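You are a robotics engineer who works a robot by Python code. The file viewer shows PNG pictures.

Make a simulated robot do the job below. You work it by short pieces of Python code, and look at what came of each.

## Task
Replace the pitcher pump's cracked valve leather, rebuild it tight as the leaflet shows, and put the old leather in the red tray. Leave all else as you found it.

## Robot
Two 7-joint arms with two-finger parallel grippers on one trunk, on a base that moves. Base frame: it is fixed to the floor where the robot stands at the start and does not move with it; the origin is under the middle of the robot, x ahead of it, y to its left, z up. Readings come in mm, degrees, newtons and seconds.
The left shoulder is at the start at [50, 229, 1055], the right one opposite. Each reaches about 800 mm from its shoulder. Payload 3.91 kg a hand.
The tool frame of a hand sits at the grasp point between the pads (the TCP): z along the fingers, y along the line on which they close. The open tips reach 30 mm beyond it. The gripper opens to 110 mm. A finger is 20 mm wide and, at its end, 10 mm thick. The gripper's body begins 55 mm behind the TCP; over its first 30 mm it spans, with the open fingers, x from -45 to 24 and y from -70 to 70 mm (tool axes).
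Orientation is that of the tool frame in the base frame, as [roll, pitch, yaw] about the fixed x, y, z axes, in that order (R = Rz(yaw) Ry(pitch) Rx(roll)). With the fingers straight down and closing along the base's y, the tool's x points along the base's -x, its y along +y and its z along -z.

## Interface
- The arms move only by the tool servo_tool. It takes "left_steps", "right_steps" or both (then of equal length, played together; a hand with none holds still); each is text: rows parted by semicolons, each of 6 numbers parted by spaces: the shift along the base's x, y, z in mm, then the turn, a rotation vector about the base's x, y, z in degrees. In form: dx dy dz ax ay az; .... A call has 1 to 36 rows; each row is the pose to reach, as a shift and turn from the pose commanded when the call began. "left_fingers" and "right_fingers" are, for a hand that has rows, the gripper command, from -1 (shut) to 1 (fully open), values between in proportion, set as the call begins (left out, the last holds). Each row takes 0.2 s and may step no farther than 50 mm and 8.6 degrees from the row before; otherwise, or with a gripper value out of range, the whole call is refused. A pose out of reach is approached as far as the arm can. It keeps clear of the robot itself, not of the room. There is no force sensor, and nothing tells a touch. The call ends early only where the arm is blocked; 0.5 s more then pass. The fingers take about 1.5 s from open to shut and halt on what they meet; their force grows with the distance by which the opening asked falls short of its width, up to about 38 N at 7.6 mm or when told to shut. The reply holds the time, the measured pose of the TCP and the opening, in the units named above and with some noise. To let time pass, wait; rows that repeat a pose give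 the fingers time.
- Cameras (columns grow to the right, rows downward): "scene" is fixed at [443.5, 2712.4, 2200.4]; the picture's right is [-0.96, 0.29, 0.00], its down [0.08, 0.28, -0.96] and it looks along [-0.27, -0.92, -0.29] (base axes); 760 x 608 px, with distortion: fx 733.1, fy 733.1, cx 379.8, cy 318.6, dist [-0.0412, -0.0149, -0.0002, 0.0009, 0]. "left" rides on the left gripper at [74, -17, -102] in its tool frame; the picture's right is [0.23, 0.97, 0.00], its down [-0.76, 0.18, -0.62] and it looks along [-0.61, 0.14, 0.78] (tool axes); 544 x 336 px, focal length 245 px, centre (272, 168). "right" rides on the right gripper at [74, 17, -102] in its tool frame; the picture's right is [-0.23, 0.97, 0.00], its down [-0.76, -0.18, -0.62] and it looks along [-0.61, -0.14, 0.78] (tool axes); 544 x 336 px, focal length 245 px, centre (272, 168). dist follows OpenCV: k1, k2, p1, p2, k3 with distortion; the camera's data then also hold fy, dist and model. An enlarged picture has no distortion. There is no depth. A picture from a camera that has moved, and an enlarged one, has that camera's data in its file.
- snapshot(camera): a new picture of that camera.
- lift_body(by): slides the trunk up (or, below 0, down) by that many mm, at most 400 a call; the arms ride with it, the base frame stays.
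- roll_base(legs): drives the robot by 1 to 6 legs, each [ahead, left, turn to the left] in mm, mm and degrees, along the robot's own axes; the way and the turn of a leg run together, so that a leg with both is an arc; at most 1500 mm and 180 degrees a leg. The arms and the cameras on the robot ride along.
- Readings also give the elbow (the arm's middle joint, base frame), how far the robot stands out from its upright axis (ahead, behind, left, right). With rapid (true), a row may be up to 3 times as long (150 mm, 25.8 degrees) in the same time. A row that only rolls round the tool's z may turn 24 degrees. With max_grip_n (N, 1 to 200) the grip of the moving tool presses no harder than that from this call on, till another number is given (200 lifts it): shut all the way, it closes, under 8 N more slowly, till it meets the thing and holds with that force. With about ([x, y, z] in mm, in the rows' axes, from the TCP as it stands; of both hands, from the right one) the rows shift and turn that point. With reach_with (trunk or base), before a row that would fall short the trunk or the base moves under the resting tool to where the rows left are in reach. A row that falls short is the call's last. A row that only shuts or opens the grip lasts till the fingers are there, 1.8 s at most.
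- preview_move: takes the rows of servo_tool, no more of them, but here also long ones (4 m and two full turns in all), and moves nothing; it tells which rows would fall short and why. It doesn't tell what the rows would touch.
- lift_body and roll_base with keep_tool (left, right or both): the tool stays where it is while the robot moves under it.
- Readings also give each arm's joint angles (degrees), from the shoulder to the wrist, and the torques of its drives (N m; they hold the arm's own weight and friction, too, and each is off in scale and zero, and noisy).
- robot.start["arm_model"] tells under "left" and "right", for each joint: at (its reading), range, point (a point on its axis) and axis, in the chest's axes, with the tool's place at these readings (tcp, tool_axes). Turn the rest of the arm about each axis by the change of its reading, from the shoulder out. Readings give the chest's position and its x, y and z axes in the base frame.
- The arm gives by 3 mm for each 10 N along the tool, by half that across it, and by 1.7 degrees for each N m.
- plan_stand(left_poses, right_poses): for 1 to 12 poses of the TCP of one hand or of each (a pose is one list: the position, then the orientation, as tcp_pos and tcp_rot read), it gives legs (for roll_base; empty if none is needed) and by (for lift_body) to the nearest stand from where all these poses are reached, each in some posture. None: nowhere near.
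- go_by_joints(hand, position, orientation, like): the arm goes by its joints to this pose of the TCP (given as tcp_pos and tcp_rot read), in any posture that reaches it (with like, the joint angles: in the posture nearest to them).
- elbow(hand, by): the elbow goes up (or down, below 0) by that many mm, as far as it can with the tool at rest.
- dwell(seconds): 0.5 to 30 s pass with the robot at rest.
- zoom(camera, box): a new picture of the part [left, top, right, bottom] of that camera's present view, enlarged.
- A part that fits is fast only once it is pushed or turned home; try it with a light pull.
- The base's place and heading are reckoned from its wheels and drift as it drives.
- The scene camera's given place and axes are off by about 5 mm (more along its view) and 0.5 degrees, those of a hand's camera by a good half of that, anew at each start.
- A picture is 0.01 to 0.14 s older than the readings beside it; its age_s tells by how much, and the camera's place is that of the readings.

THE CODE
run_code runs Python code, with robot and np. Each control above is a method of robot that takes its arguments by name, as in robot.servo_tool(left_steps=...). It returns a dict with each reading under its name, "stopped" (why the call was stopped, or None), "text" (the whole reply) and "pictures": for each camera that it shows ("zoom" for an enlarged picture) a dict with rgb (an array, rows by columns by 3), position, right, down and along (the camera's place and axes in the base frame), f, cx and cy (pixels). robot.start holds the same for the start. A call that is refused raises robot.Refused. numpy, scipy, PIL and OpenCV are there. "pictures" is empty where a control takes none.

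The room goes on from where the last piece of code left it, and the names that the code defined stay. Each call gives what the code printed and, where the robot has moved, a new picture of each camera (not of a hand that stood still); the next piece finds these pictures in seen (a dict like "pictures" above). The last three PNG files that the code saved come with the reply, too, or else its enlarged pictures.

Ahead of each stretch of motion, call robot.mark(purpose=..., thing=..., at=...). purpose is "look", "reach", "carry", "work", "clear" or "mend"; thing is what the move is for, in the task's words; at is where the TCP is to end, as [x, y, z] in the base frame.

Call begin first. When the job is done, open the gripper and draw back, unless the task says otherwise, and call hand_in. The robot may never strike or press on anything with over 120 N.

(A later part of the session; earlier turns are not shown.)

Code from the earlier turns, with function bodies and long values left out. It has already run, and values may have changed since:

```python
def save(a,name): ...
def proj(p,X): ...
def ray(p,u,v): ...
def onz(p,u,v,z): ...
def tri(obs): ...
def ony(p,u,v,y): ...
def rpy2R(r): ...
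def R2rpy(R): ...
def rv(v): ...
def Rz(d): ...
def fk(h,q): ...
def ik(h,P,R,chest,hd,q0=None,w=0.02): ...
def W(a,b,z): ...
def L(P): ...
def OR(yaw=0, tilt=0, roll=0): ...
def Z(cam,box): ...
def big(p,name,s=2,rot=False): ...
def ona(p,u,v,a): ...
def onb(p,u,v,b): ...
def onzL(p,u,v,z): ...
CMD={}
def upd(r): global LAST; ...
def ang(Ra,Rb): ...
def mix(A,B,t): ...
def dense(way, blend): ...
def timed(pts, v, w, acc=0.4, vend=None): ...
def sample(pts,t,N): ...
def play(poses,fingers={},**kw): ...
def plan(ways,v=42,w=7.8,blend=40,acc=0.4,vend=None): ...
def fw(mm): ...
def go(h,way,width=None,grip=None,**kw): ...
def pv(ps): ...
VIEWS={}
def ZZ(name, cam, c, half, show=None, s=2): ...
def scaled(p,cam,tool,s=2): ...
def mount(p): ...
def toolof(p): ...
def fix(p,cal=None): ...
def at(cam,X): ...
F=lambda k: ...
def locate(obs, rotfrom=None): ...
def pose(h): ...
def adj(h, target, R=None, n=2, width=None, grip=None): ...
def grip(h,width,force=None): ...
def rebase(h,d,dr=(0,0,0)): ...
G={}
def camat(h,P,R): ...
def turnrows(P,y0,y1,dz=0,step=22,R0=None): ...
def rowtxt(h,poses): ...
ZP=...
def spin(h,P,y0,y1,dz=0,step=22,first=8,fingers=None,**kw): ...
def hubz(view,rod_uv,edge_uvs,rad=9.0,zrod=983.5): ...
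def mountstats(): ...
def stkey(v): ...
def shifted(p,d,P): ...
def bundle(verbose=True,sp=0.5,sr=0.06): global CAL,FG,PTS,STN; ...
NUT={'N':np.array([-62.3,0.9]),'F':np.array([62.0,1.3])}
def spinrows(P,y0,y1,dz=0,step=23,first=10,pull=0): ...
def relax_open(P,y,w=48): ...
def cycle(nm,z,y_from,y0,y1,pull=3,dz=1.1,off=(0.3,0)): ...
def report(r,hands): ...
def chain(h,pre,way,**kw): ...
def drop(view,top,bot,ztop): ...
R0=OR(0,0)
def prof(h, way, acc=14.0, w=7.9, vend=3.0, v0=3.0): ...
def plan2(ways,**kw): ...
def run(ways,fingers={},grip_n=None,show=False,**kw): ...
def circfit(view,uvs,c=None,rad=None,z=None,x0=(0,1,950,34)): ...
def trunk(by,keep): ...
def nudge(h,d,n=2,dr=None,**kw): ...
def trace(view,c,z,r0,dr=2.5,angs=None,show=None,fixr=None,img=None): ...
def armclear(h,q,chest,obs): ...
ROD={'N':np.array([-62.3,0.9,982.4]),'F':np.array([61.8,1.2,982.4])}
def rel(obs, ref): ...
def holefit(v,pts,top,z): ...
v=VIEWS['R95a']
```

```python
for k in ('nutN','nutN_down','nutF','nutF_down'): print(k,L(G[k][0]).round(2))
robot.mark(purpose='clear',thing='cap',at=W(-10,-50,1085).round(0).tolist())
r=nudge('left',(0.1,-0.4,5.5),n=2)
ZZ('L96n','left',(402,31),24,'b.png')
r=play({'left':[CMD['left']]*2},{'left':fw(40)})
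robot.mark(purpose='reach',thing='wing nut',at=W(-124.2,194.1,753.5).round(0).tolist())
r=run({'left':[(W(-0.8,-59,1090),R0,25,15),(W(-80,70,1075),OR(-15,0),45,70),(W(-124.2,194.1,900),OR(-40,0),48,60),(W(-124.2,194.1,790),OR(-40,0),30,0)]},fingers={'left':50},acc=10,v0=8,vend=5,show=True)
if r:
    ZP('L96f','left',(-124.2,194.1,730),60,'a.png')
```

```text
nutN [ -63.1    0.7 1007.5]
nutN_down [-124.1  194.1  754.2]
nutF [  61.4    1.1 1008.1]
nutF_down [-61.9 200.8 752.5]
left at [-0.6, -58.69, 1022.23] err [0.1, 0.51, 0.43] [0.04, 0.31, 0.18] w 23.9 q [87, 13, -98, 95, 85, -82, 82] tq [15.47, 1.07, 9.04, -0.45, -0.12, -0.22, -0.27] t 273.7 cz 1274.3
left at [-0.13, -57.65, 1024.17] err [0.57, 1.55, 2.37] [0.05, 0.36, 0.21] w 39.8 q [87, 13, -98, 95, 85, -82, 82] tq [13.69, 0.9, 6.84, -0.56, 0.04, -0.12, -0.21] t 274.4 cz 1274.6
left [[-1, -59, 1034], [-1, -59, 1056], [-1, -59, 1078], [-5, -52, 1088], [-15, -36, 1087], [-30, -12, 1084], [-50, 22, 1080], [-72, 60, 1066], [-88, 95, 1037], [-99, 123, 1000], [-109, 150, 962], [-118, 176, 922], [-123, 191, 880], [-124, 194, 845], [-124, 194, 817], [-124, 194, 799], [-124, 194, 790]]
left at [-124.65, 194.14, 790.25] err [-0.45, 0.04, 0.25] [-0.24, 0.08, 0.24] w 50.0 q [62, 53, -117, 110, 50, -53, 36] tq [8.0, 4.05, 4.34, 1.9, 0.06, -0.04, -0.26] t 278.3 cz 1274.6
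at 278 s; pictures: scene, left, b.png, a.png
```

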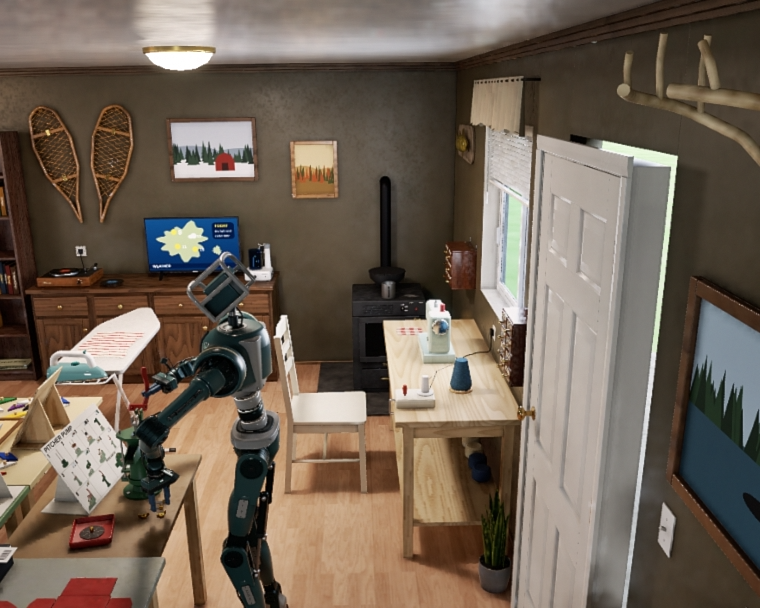

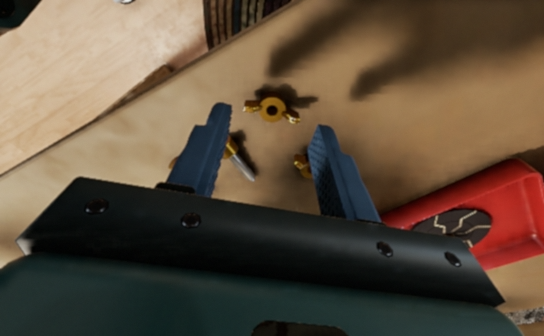

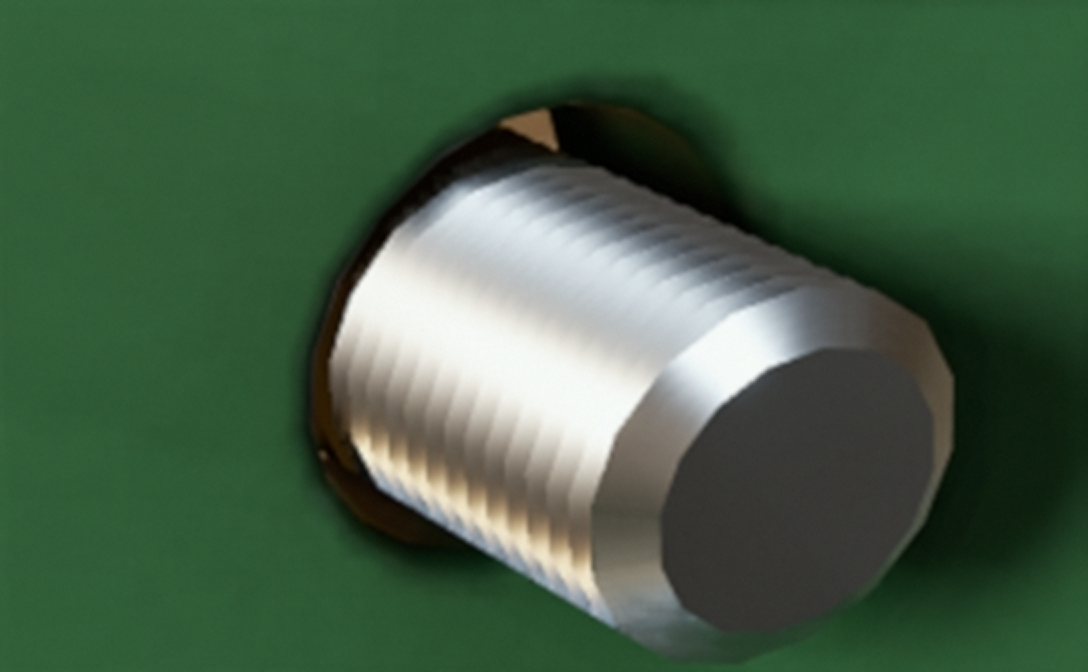

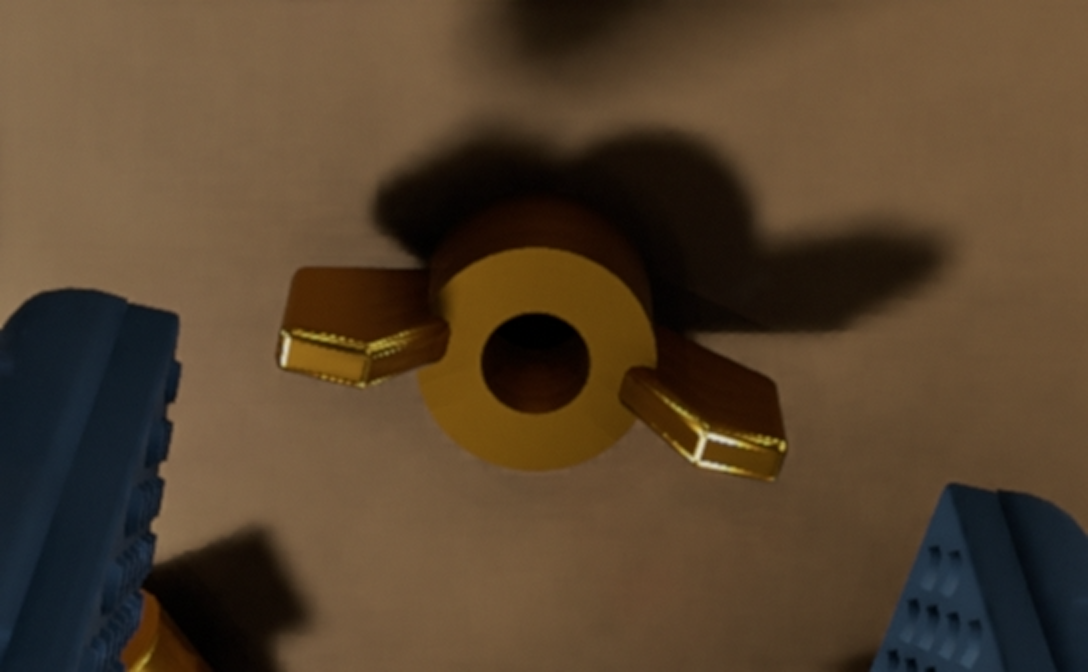

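```python
p=F('L96f')
c=onzL(p,536,362,732.4);print('hub',c)
circfit('L96f',[(536,313),(590,362),(536,413),(482,362),(574,327),(498,398)],z=732.4)
for z in (738,740,742):
    a=onzL(p,281,350,z);b=onzL(p,784,462,z);d=b-a
    print(z,(a+b)/2,np.linalg.norm(d),np.degrees(np.arctan2(-d[0],d[1])))
ZP('R96a','right',(0,-10,990),100,'b.png')
```

```text
hub [-123.6  193.   732.4]
L96f c [-123.44, 192.91] z 732.4 r 4.24 res [-0.01, -0.01, 0.01, 0.01, 0.02, -0.01]
738 [-122.6  192.6  738. ] 39.72135321929835 -39.96691538693225
740 [-123.5  193.   740. ] 39.205450188230735 -39.966915386932214
742 [-124.4  193.5  742. ] 38.68954715716314 -39.96691538693215
at 278 s; pictures: b.png
```

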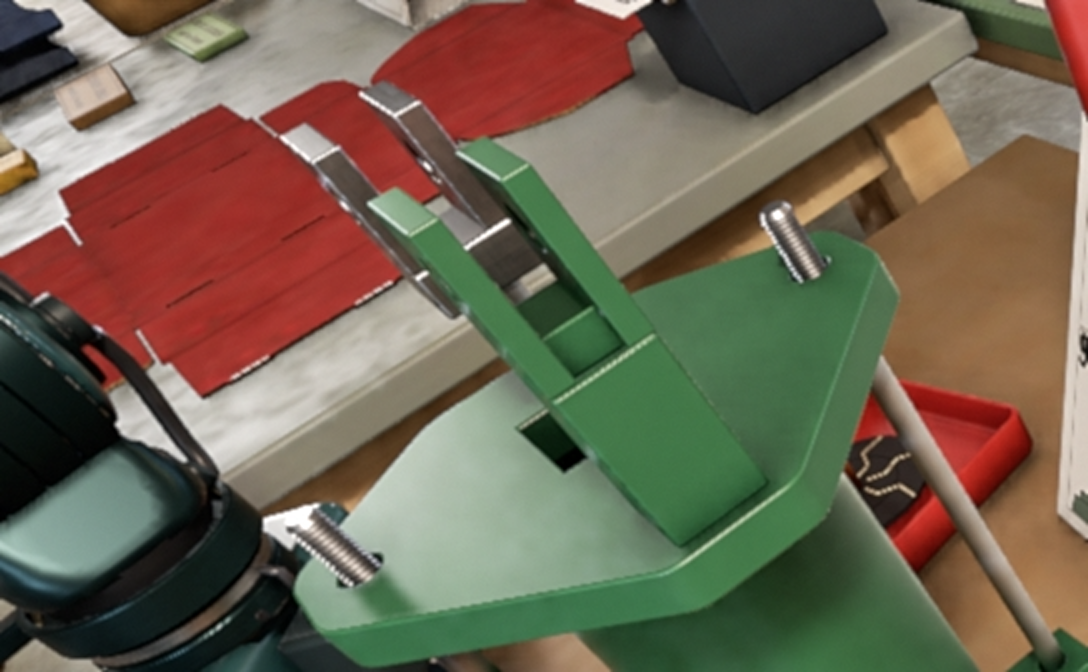

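```python
r=run({'left':[(W(-123.3,193.0,753.3),OR(-40,0),14,0)]},acc=6,v0=5,vend=3)
r=grip('left',0)
G['nutN2']=pose('left')
ZP('L97f','left',(-123.5,193,732),50,'a.png')
print(r['left_width'])
```

```text
left at [-124.31, 194.93, 753.43] err [-1.01, 1.93, 0.13] [-0.16, 0.05, 0.28] w 50.0 q [58, 49, -119, 102, 48, -49, 36] tq [7.78, 3.89, 4.04, 1.75, 0.09, -0.07, -0.27] t 279.6 cz 1274.1
left at [-124.01, 194.58, 753.48] err [-0.71, 1.58, 0.18] [-0.16, 0.09, 0.25] w 39.0 q [58, 48, -118, 102, 48, -49, 36] tq [7.92, 4.54, 3.94, 1.86, 0.06, -0.02, -0.26] t 280.4 cz 1274.1
39.0
at 280 s; pictures: scene, left, a.png
```

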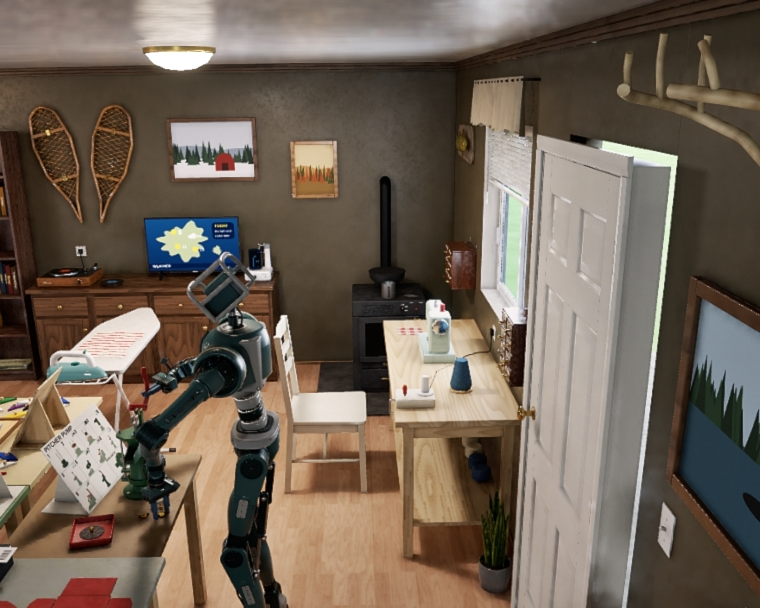

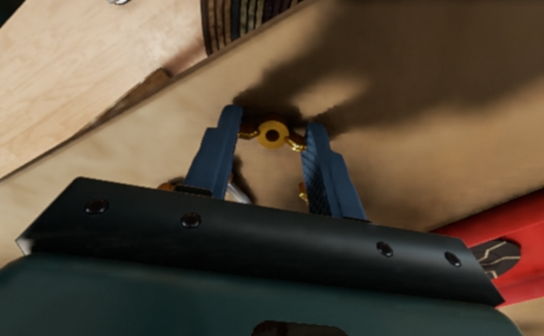

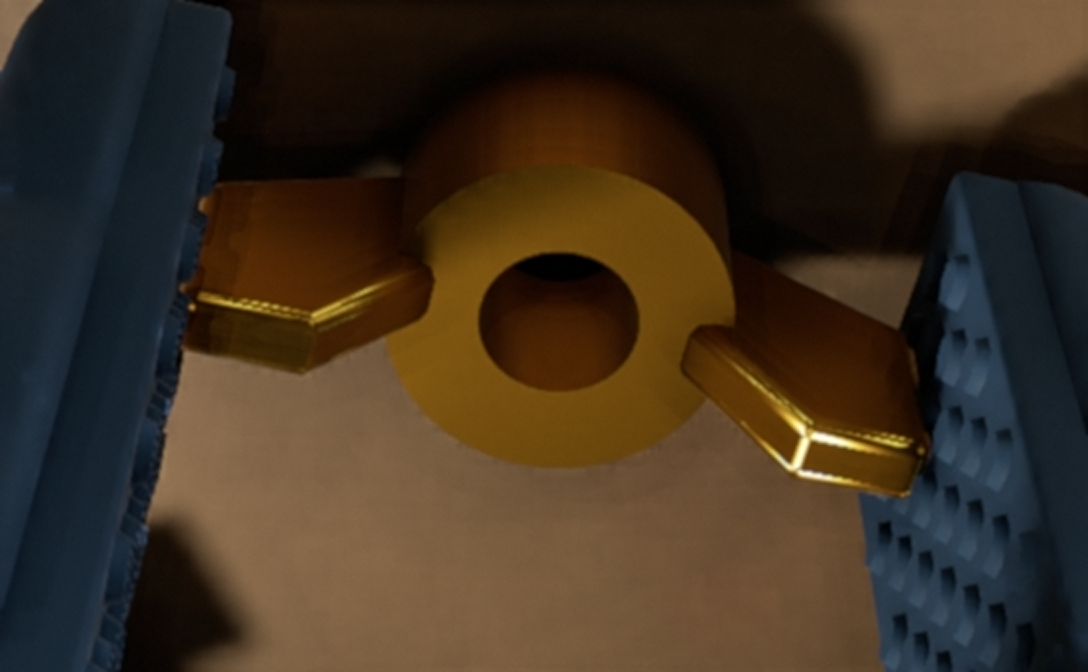

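```python
c,_,_=circfit('L97f',[(559,252),(639,321),(559,390),(479,321),(616,273),(503,370)],z=732.4)
P,R=toolof(VIEWS['L97f'])
NO=R.T@(W(c[0],c[1],732.4)-P);print('nut top in tool',NO)
def nutpose(nm,z,yaw,off=(0,0),no=None):
    no=NO if no is None else no
    R=OR(yaw,0);return (W(NUT[nm][0]+off[0],NUT[nm][1]+off[1],z)-R@np.array([no[0],no[1],0]),R)
print(NUT)
robot.mark(purpose='carry',thing='wing nut',at=W(-62.3,0.9,1004).round(0).tolist())
Pn,Rn=nutpose('N',1020,70)
r=run({'left':[(W(-123.3,193,860),OR(-40,0),35,50),(W(-105,110,1050),OR(15,0),42,60),(Pn+[0,0,30],Rn,35,18),(Pn,Rn,10,0)]},acc=8,v0=6,vend=3,show=True)
if r:
    ZP('L98f','left',(-62.3,0.9,990),45,'a.png')
    ZP('R98a','right',(-62.3,0.9,988),30,'b.png')
    ZP('S98','scene',(-62.3,0.9,990),12,'c.png')
```

```text
L97f c [-124.22, 194.55] z 732.4 r 4.29 res [0.0, 0.01, 0.0, 0.0, -0.01, -0.0]
nut top in tool [ 0.1 -0.1 21.1]
{'N': array([-62.3,   0.9]), 'F': array([61.6,  1.2])}
left [[-123, 193, 762], [-123, 193, 778], [-123, 193, 801], [-123, 192, 832], [-122, 186, 869], [-119, 175, 901], [-117, 164, 927], [-114, 152, 954], [-112, 141, 980], [-109, 129, 1005], [-106, 116, 1024], [-101, 103, 1036], [-96, 89, 1044], [-91, 75, 1048], [-85, 60, 1050], [-79, 45, 1050], [-74, 30, 1050], [-68, 15, 1050], [-64, 5, 1046], [-62, 1, 1036], [-62, 1, 1026], [-62, 1, 1020]]
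left at [-61.91, 1.39, 1021.14] err [0.43, 0.32, 1.14] [-0.12, 0.05, -0.01] w 39.0 q [83, 26, -94, 115, 81, -86, 159] tq [11.41, 1.0, 6.35, -0.05, -0.02, 0.07, -0.28] t 285.3 cz 1270.8
Traceback (most recent call last):
  File "code126", line 14, in <module>
    ZP('S98','scene',(-62.3,0.9,990),12,'c.png')
    ~~^^^^^^^^^^^^^^^^^^^^^^^^^^^^^^^^^^^^^^^^^^
  File "code35", line 13, in ZP
    c=scenepix(W(*X));return ZZ(name,cam,c,half,show,s=1)
      ^^^^^^^^
NameError: name 'scenepix' is not defined
at 285 s; pictures: scene, left, a.png, b.png
```

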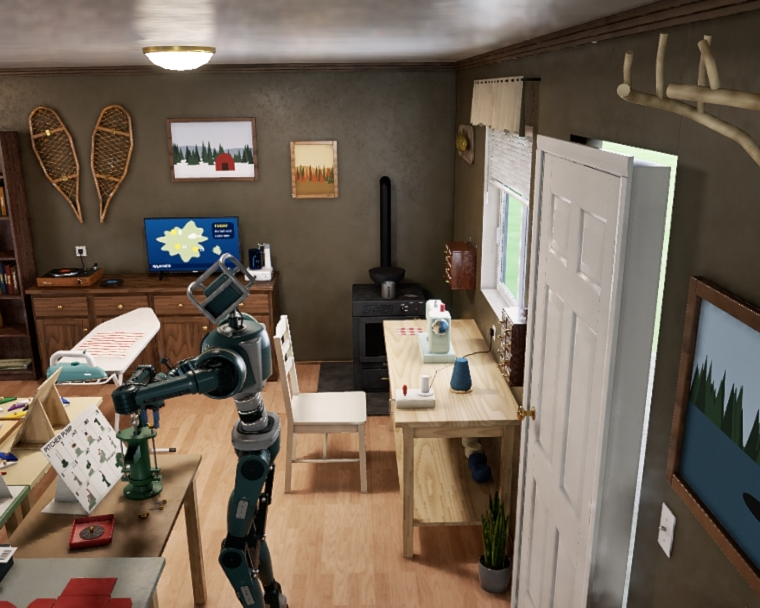

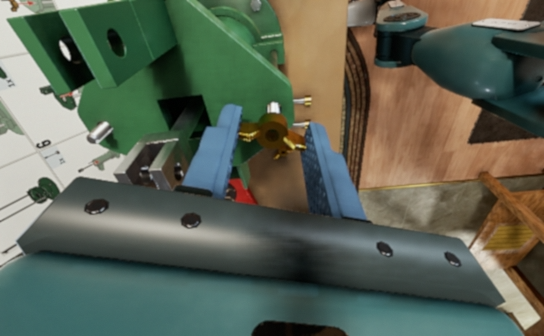

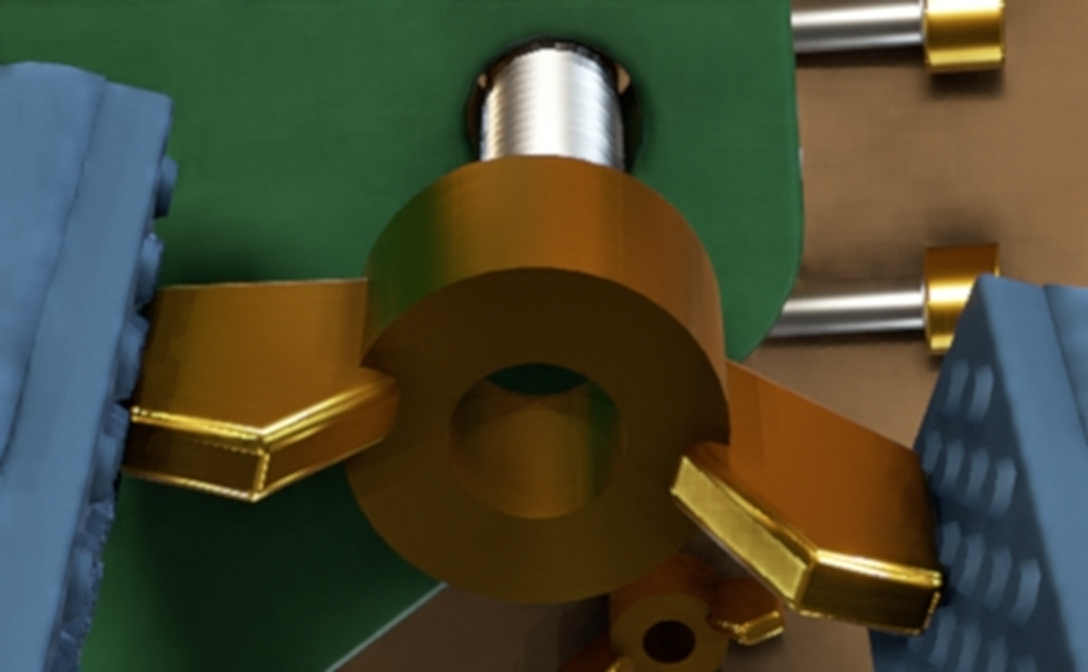

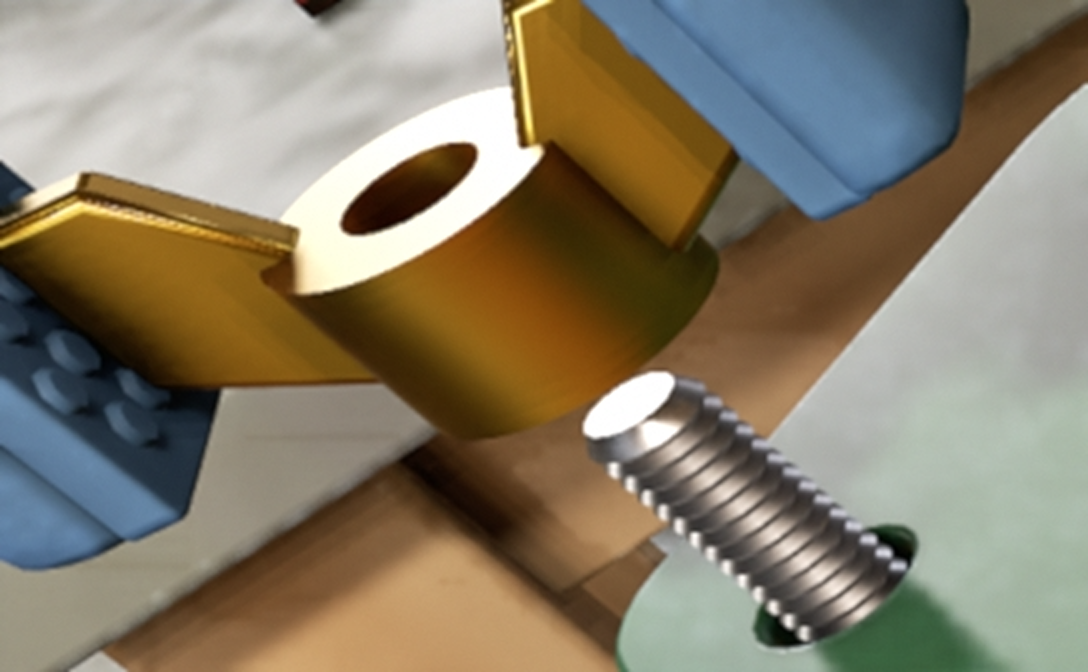

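```python
p=F('R98a');print(onb(p,409,189,0.9),onb(p,629,404,0.9))
p=F('L98f');T=toolof(VIEWS['L98f']);zt=L(T[0])[2]-21.1
circfit('L98f',[(535,363),(621,440),(535,519),(449,440),(596,386),(474,495)],z=zt)
circfit('L98f',[(550,38),(467,110),(641,112),(492,62),(612,62),(633,158),(474,150)],z=965.5)
# rod's edges
print(onzL(p,553,148,972))
print(rel([('R98a',(409,189),(629,404))],ROD['N']) if False else '')
```

```text
[-61.5   0.9 998.9] [-62.5   0.9 981.8]
L98f c [-61.81, 1.26] z 1000.04 r 4.27 res [0.1, -0.11, 0.12, -0.09, 0.0, -0.02]
L98f c [-62.89, 0.85] z 965.5 r 5.04 res [0.06, 0.02, -0.0, 0.05, -0.13, 0.08, -0.08]
[-63.   -0.6 972. ]
at 285 s; pictures: none, as the robot has not moved
```

```python
Pn,Rn=nutpose('N',1020,70,off=(-0.8,-0.2))
r=play({'left':[(Pn+[0,0,z-1020],Rn) for z in (1018,1016,1013.5,1010,1006,1003)]})
ZP('L99f','left',(-62.3,0.9,980),45,'a.png')
ZP('R99a','right',(-62.3,0.9,978),30,'b.png')
```

```text
left at [-63.05, -0.02, 1003.67] err [0.09, -0.89, 0.67] [-0.41, 0.0, -0.08] w 39.0 q [81, 26, -95, 115, 79, -85, 159] tq [10.88, 2.54, 4.87, -0.42, -0.27, -0.69, -0.3] t 286.6 cz 1270.8
at 287 s; pictures: scene, left, a.png, b.png
```

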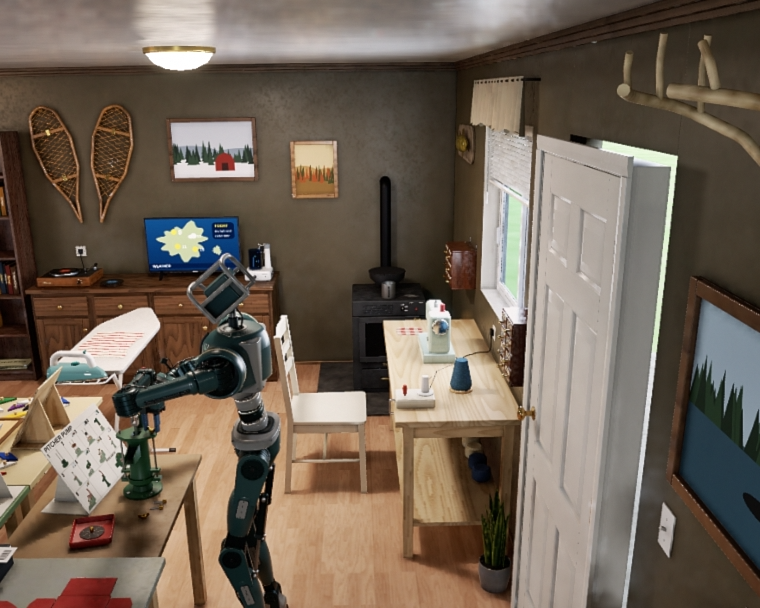

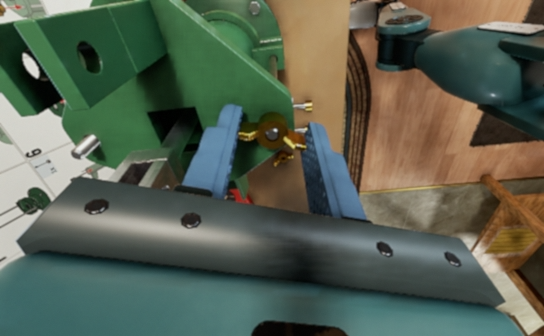

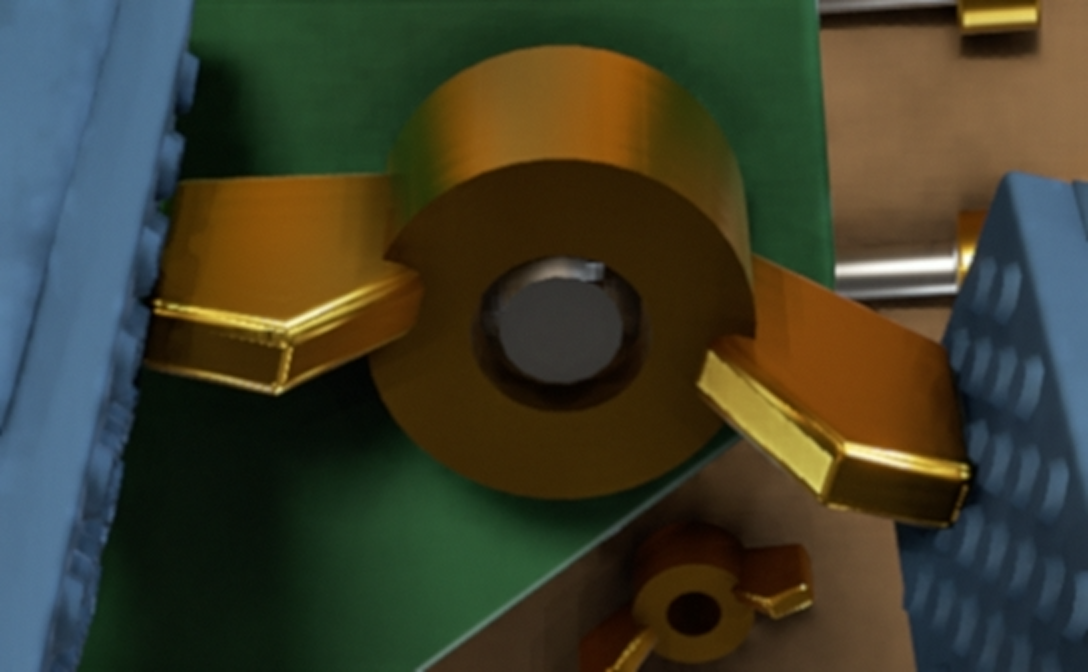

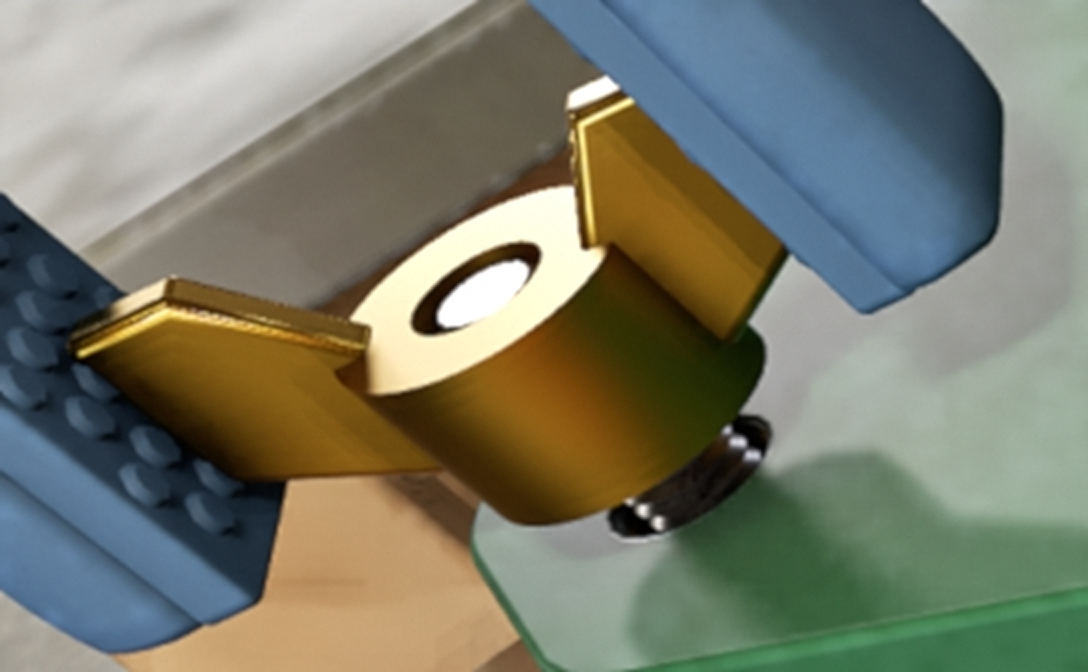

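```python
robot.mark(purpose='work',thing='wing nut',at=W(-62.4,0.9,999).round(0).tolist())
P=W(-62.6,0.8,1002.3)
r=play({'left':[(P,OR(70,0))]+spinrows(P,70,-245,dz=-1.1)})
ZP('L100f','left',(-62.3,0.9,980),45,'a.png')
ZP('R100a','right',(-62.3,0.9,978),30,'b.png')
```

```text
left at [-63.6, 0.93, 1002.73] err [-1.0, 0.13, 1.53] [-0.0, -0.21, -0.09] w 39.0 q [93, 24, -108, 114, 85, -74, -154] tq [10.8, 2.78, 4.47, -0.71, -0.18, -0.36, -0.31] t 290.4 cz 1271.3
at 290 s; pictures: scene, left, a.png, b.png
```

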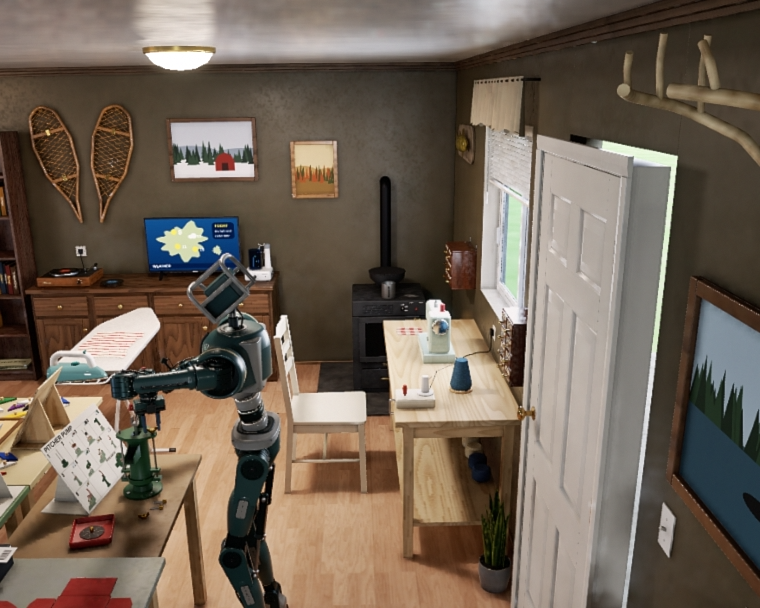

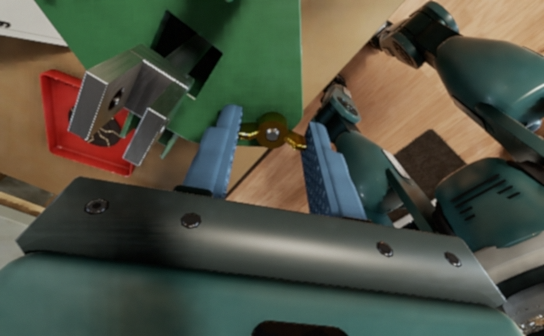

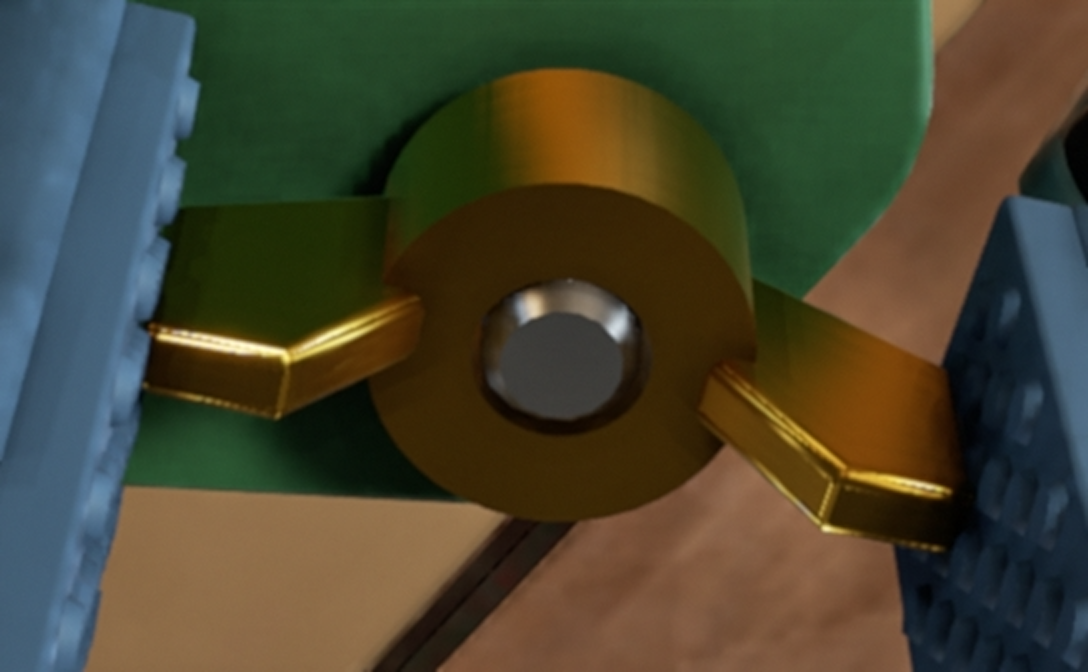

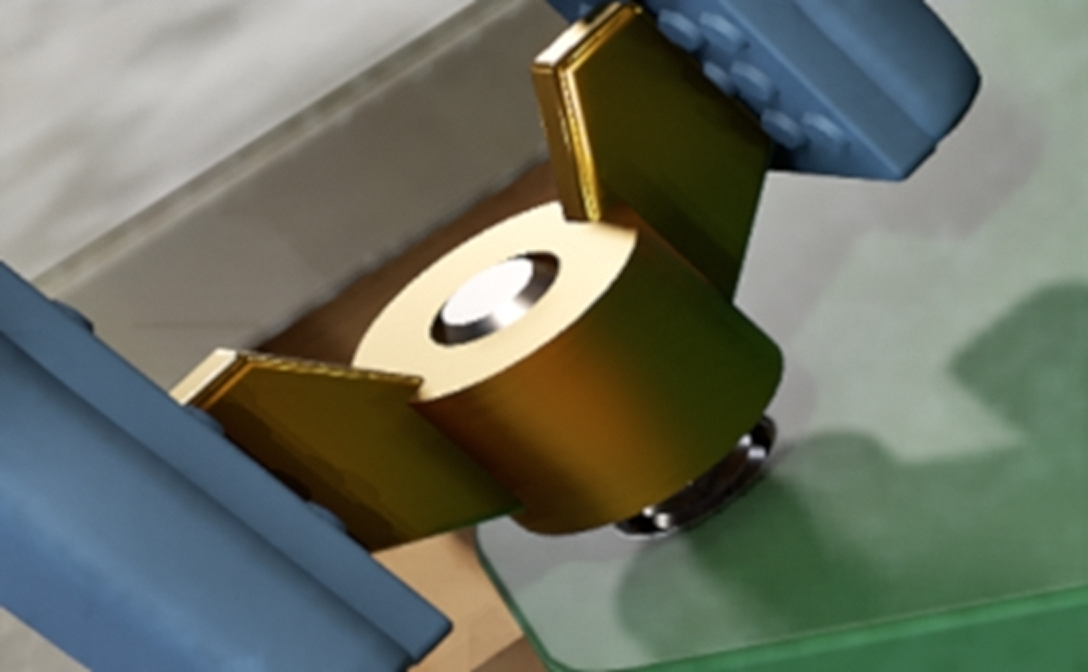

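```python
cycle('N',1001.0,-245,25,-245,pull=0,dz=-0.94,off=(0,0))
ZP('R101a','right',(-62.3,0.9,978),30,'a.png')
cycle('N',1000.2,-245,25,-245,pull=0,dz=-0.94,off=(0,0))
ZP('L102f','left',(-62.3,0.9,980),45,'b.png')
ZP('R102a','right',(-62.3,0.9,978),30,'c.png')
```

```text
left at [-62.48, 2.09, 1001.34] err [-0.18, 1.19, 0.34] [0.15, 0.08, -0.13] w 47.7 q [83, 26, -98, 114, 80, -83, 114] tq [11.75, 1.01, 6.22, 0.07, 0.08, 0.03, -0.28] t 294.1 cz 1271.7
left at [-61.27, 0.65, 1000.67] err [1.03, -0.25, -0.33] [0.11, 0.12, -0.1] w 17.8 q [83, 26, -98, 114, 80, -83, 114] tq [11.29, 2.14, 6.2, 0.76, 0.08, -0.16, -0.26] t 294.8 cz 1271.7
left at [-65.2, 2.03, 999.95] err [-2.9, 1.13, -0.11] [-0.2, 0.07, -0.27] w 17.8 q [94, 24, -108, 115, 86, -74, -155] tq [12.36, 1.92, 6.77, -1.61, -0.66, 0.04, -0.33] t 297.8 cz 1262.3
width 17.8 17.8 rise -0.71
left at [-63.99, 2.13, 1000.92] err [-1.69, 1.23, 0.72] [0.16, 0.21, 0.32] w 48.2 q [85, 26, -100, 114, 81, -81, 115] tq [11.18, 1.95, 6.51, 0.36, -0.01, -0.04, -0.2] t 301.6 cz 1266.4
left at [-63.45, 0.77, 1000.85] err [-1.15, -0.13, 0.65] [0.05, 0.09, -0.1] w 38.7 q [85, 26, -100, 114, 81, -81, 115] tq [11.7, 2.67, 6.12, -0.09, 0.0, -0.52, -0.22] t 302.5 cz 1266.4
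left at [-62.61, 1.41, 999.84] err [-0.31, 0.51, 0.58] [0.1, 0.17, -0.42] w 38.7 q [94, 24, -108, 114, 86, -74, -155] tq [12.66, 2.49, 6.2, -1.57, -0.51, -0.5, -0.25] t 305.6 cz 1262.3
width 38.7 38.7 rise -1.01
at 306 s; pictures: scene, left, a.png, b.png, c.png
```

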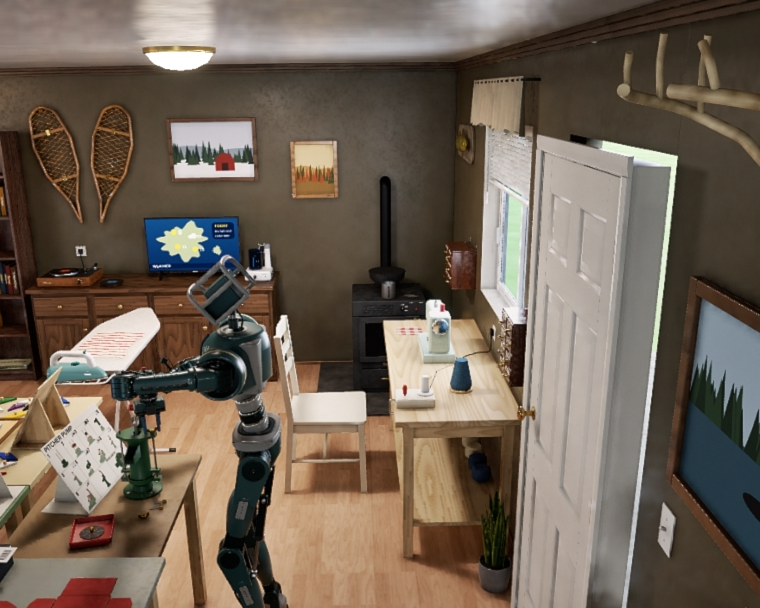

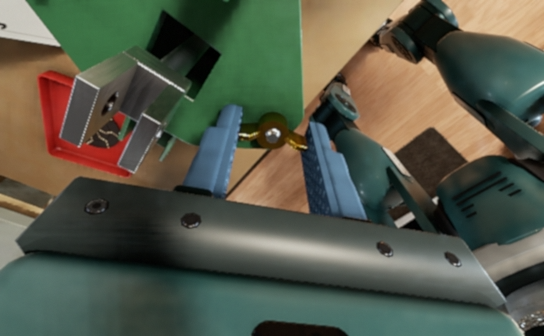

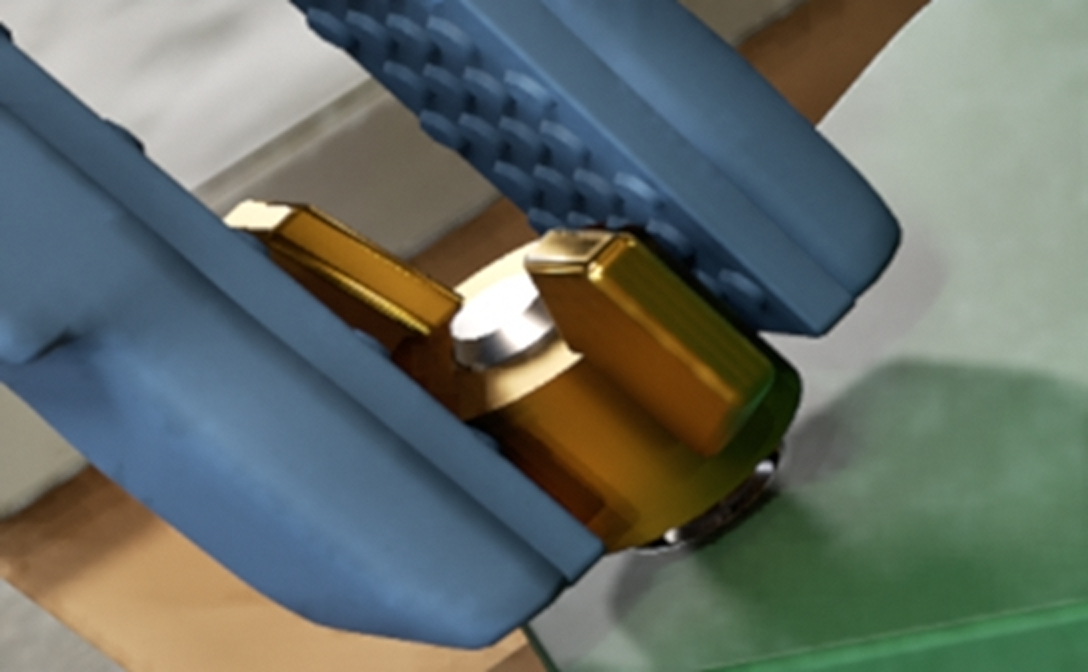

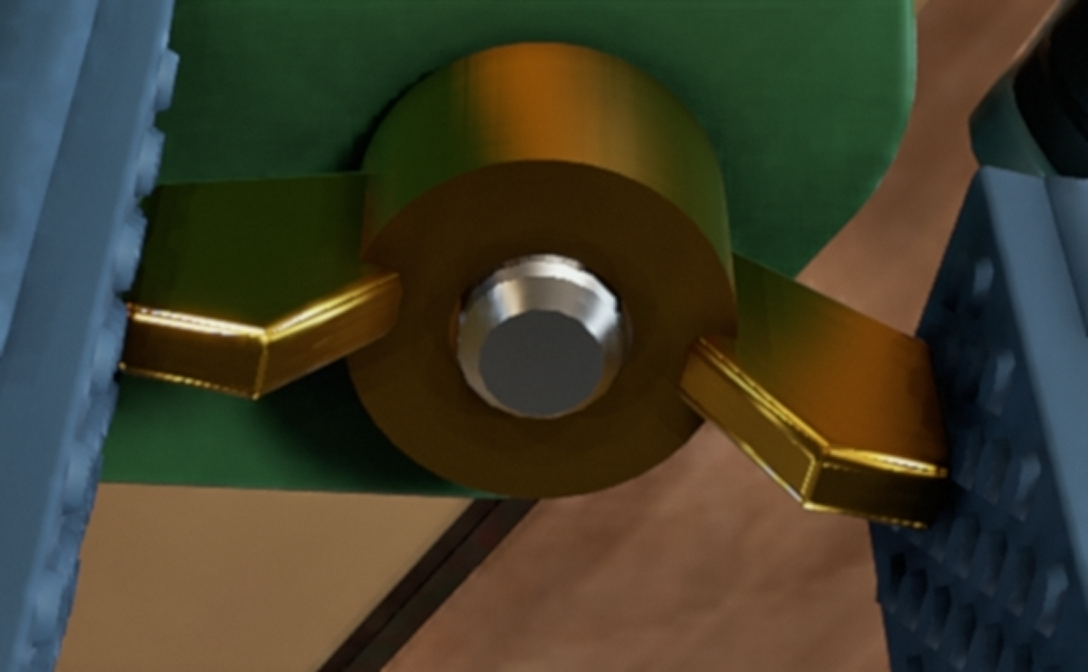

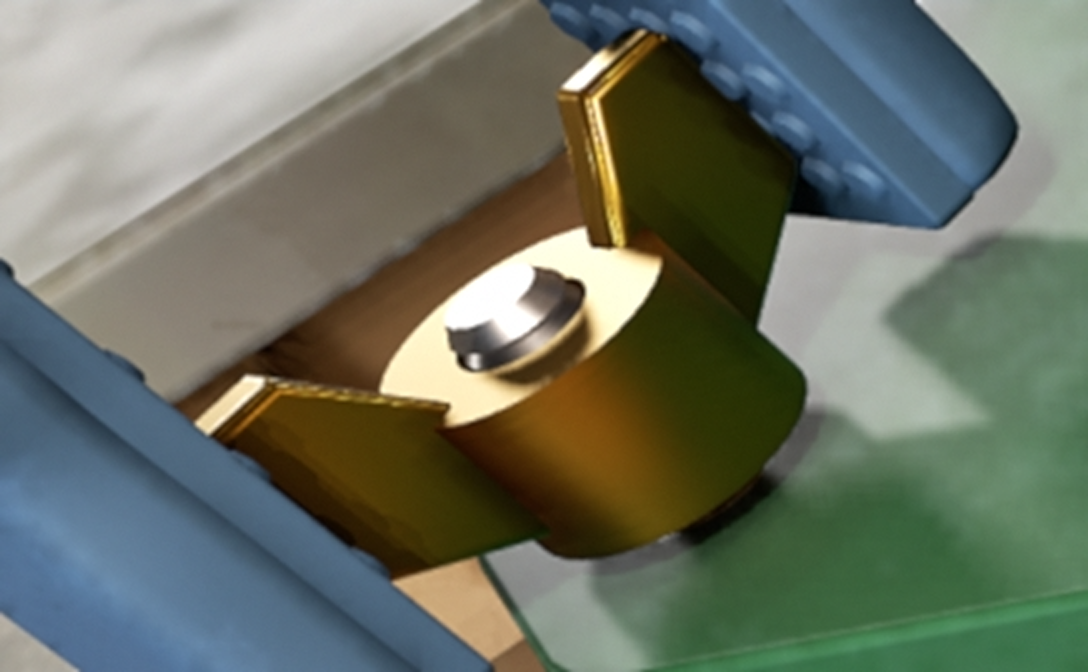

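```python
cycle('N',999.4,-245,25,-245,pull=0,dz=-0.94,off=(0,0))
ZP('R103a','right',(-62.3,0.9,976),24,'a.png')
ZP('L103f','left',(-62.3,0.9,980),45,'b.png')
save(VIEWS['R13a']['rgb'],'c.png')
```

```text
left at [-61.38, 1.66, 999.08] err [0.92, 0.76, -0.32] [0.2, 0.18, 0.24] w 47.9 q [85, 26, -99, 114, 81, -82, 115] tq [11.67, 0.71, 6.39, 0.09, 0.07, -0.04, -0.26] t 309.1 cz 1267.2
left at [-60.89, 0.15, 998.41] err [1.41, -0.75, -0.99] [0.2, 0.15, 0.19] w 17.7 q [85, 26, -99, 114, 81, -82, 115] tq [11.49, 2.0, 6.1, 0.06, 0.14, -0.54, -0.3] t 310.1 cz 1267.2
left at [-65.23, 1.94, 998.1] err [-2.93, 1.04, -0.36] [0.16, 0.28, -0.06] w 17.7 q [93, 24, -108, 114, 86, -74, -155] tq [13.23, 1.3, 7.71, -0.94, -0.34, 0.24, -0.29] t 313.3 cz 1267.1
width 17.7 17.7 rise -0.31
at 313 s; pictures: scene, left, a.png, b.png, c.png
```

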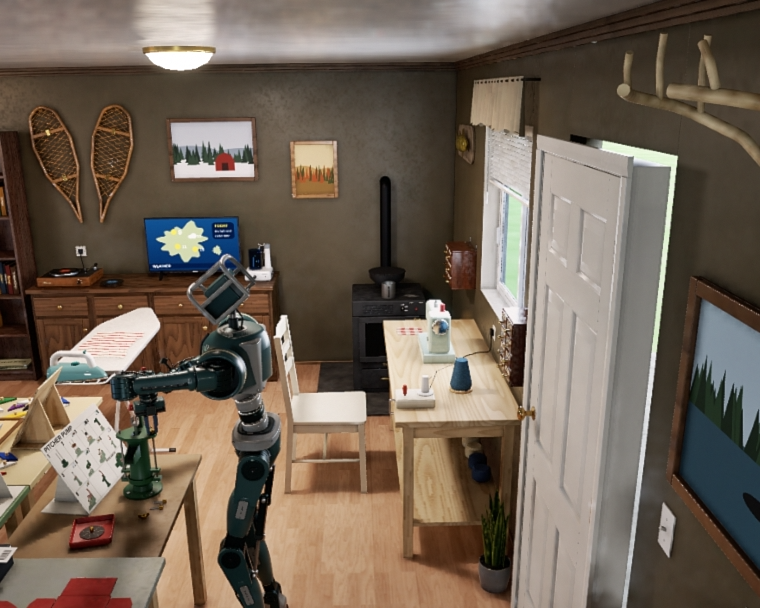

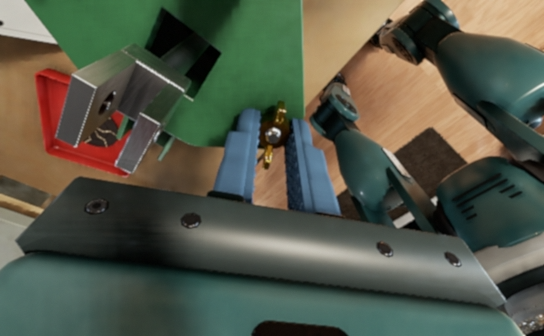

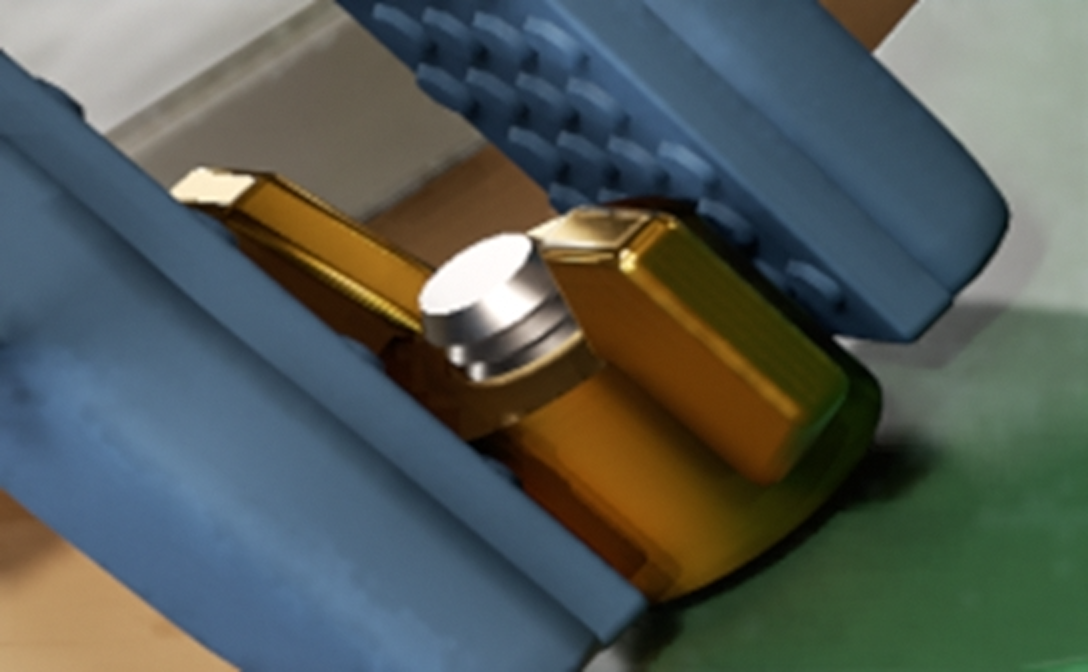

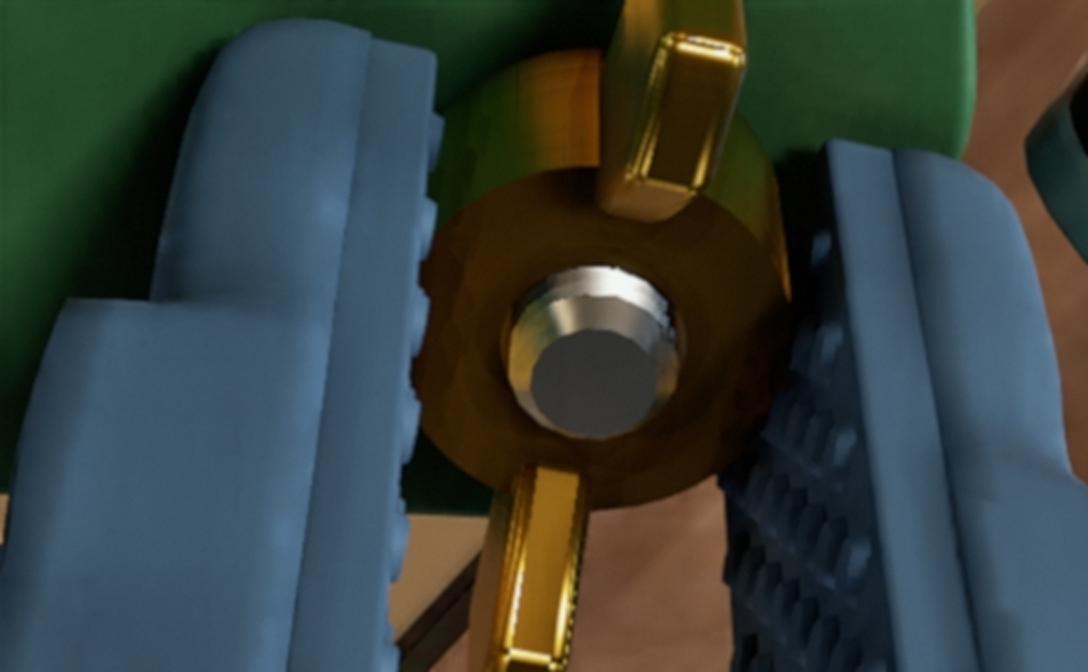

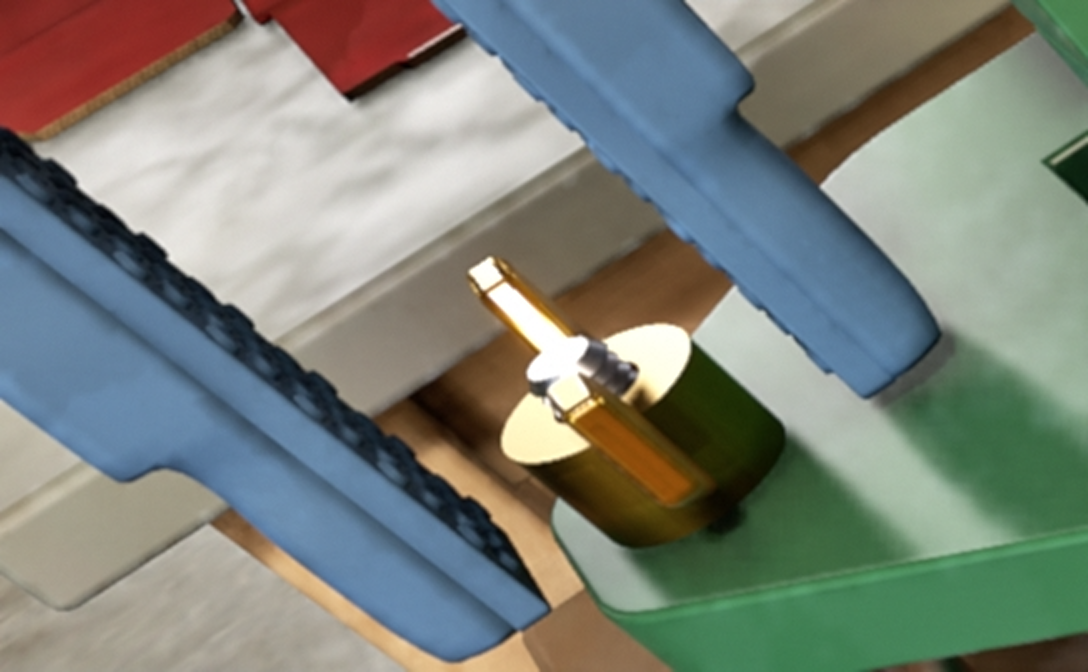

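```python
cycle('N',998.8,-245,25,-160,pull=0,dz=-0.64,off=(0,0))
def turn_on(nm,z,y0,y1,step=15,off=(0,0)):
    P=W(*(NUT[nm]+off),z)
    r=play({'left':spinrows(P,y0,y1,dz=(y1-y0)*1.25/360,step=step,first=min(10,step))})
    return r
ZP('R104a','right',(-62.3,0.9,976),24,'a.png')
ZP('L104f','left',(-62.3,0.9,980),45,'b.png')
```

```text
left at [-62.76, 2.49, 1000.1] err [-0.46, 1.59, 1.3] [0.26, 0.11, -0.01] w 48.1 q [86, 26, -100, 114, 82, -81, 115] tq [12.43, 2.13, 6.61, 0.42, 0.14, -0.04, -0.29] t 317.2 cz 1267.1
left at [-62.06, 1.26, 999.86] err [0.24, 0.36, 1.06] [0.06, 0.09, -0.02] w 38.5 q [86, 26, -100, 114, 82, -81, 115] tq [11.74, 1.99, 6.3, -0.27, 0.1, -0.02, -0.23] t 318.1 cz 1267.1
left at [-63.98, 1.71, 999.2] err [-1.68, 0.81, 1.04] [-0.24, 0.29, 0.02] w 38.5 q [92, 24, -106, 114, 85, -75, -70] tq [13.49, 3.67, 6.17, -1.5, -0.71, -0.58, -0.31] t 320.4 cz 1266.5
width 38.5 38.5 rise -0.66
at 320 s; pictures: scene, left, a.png, b.png
```

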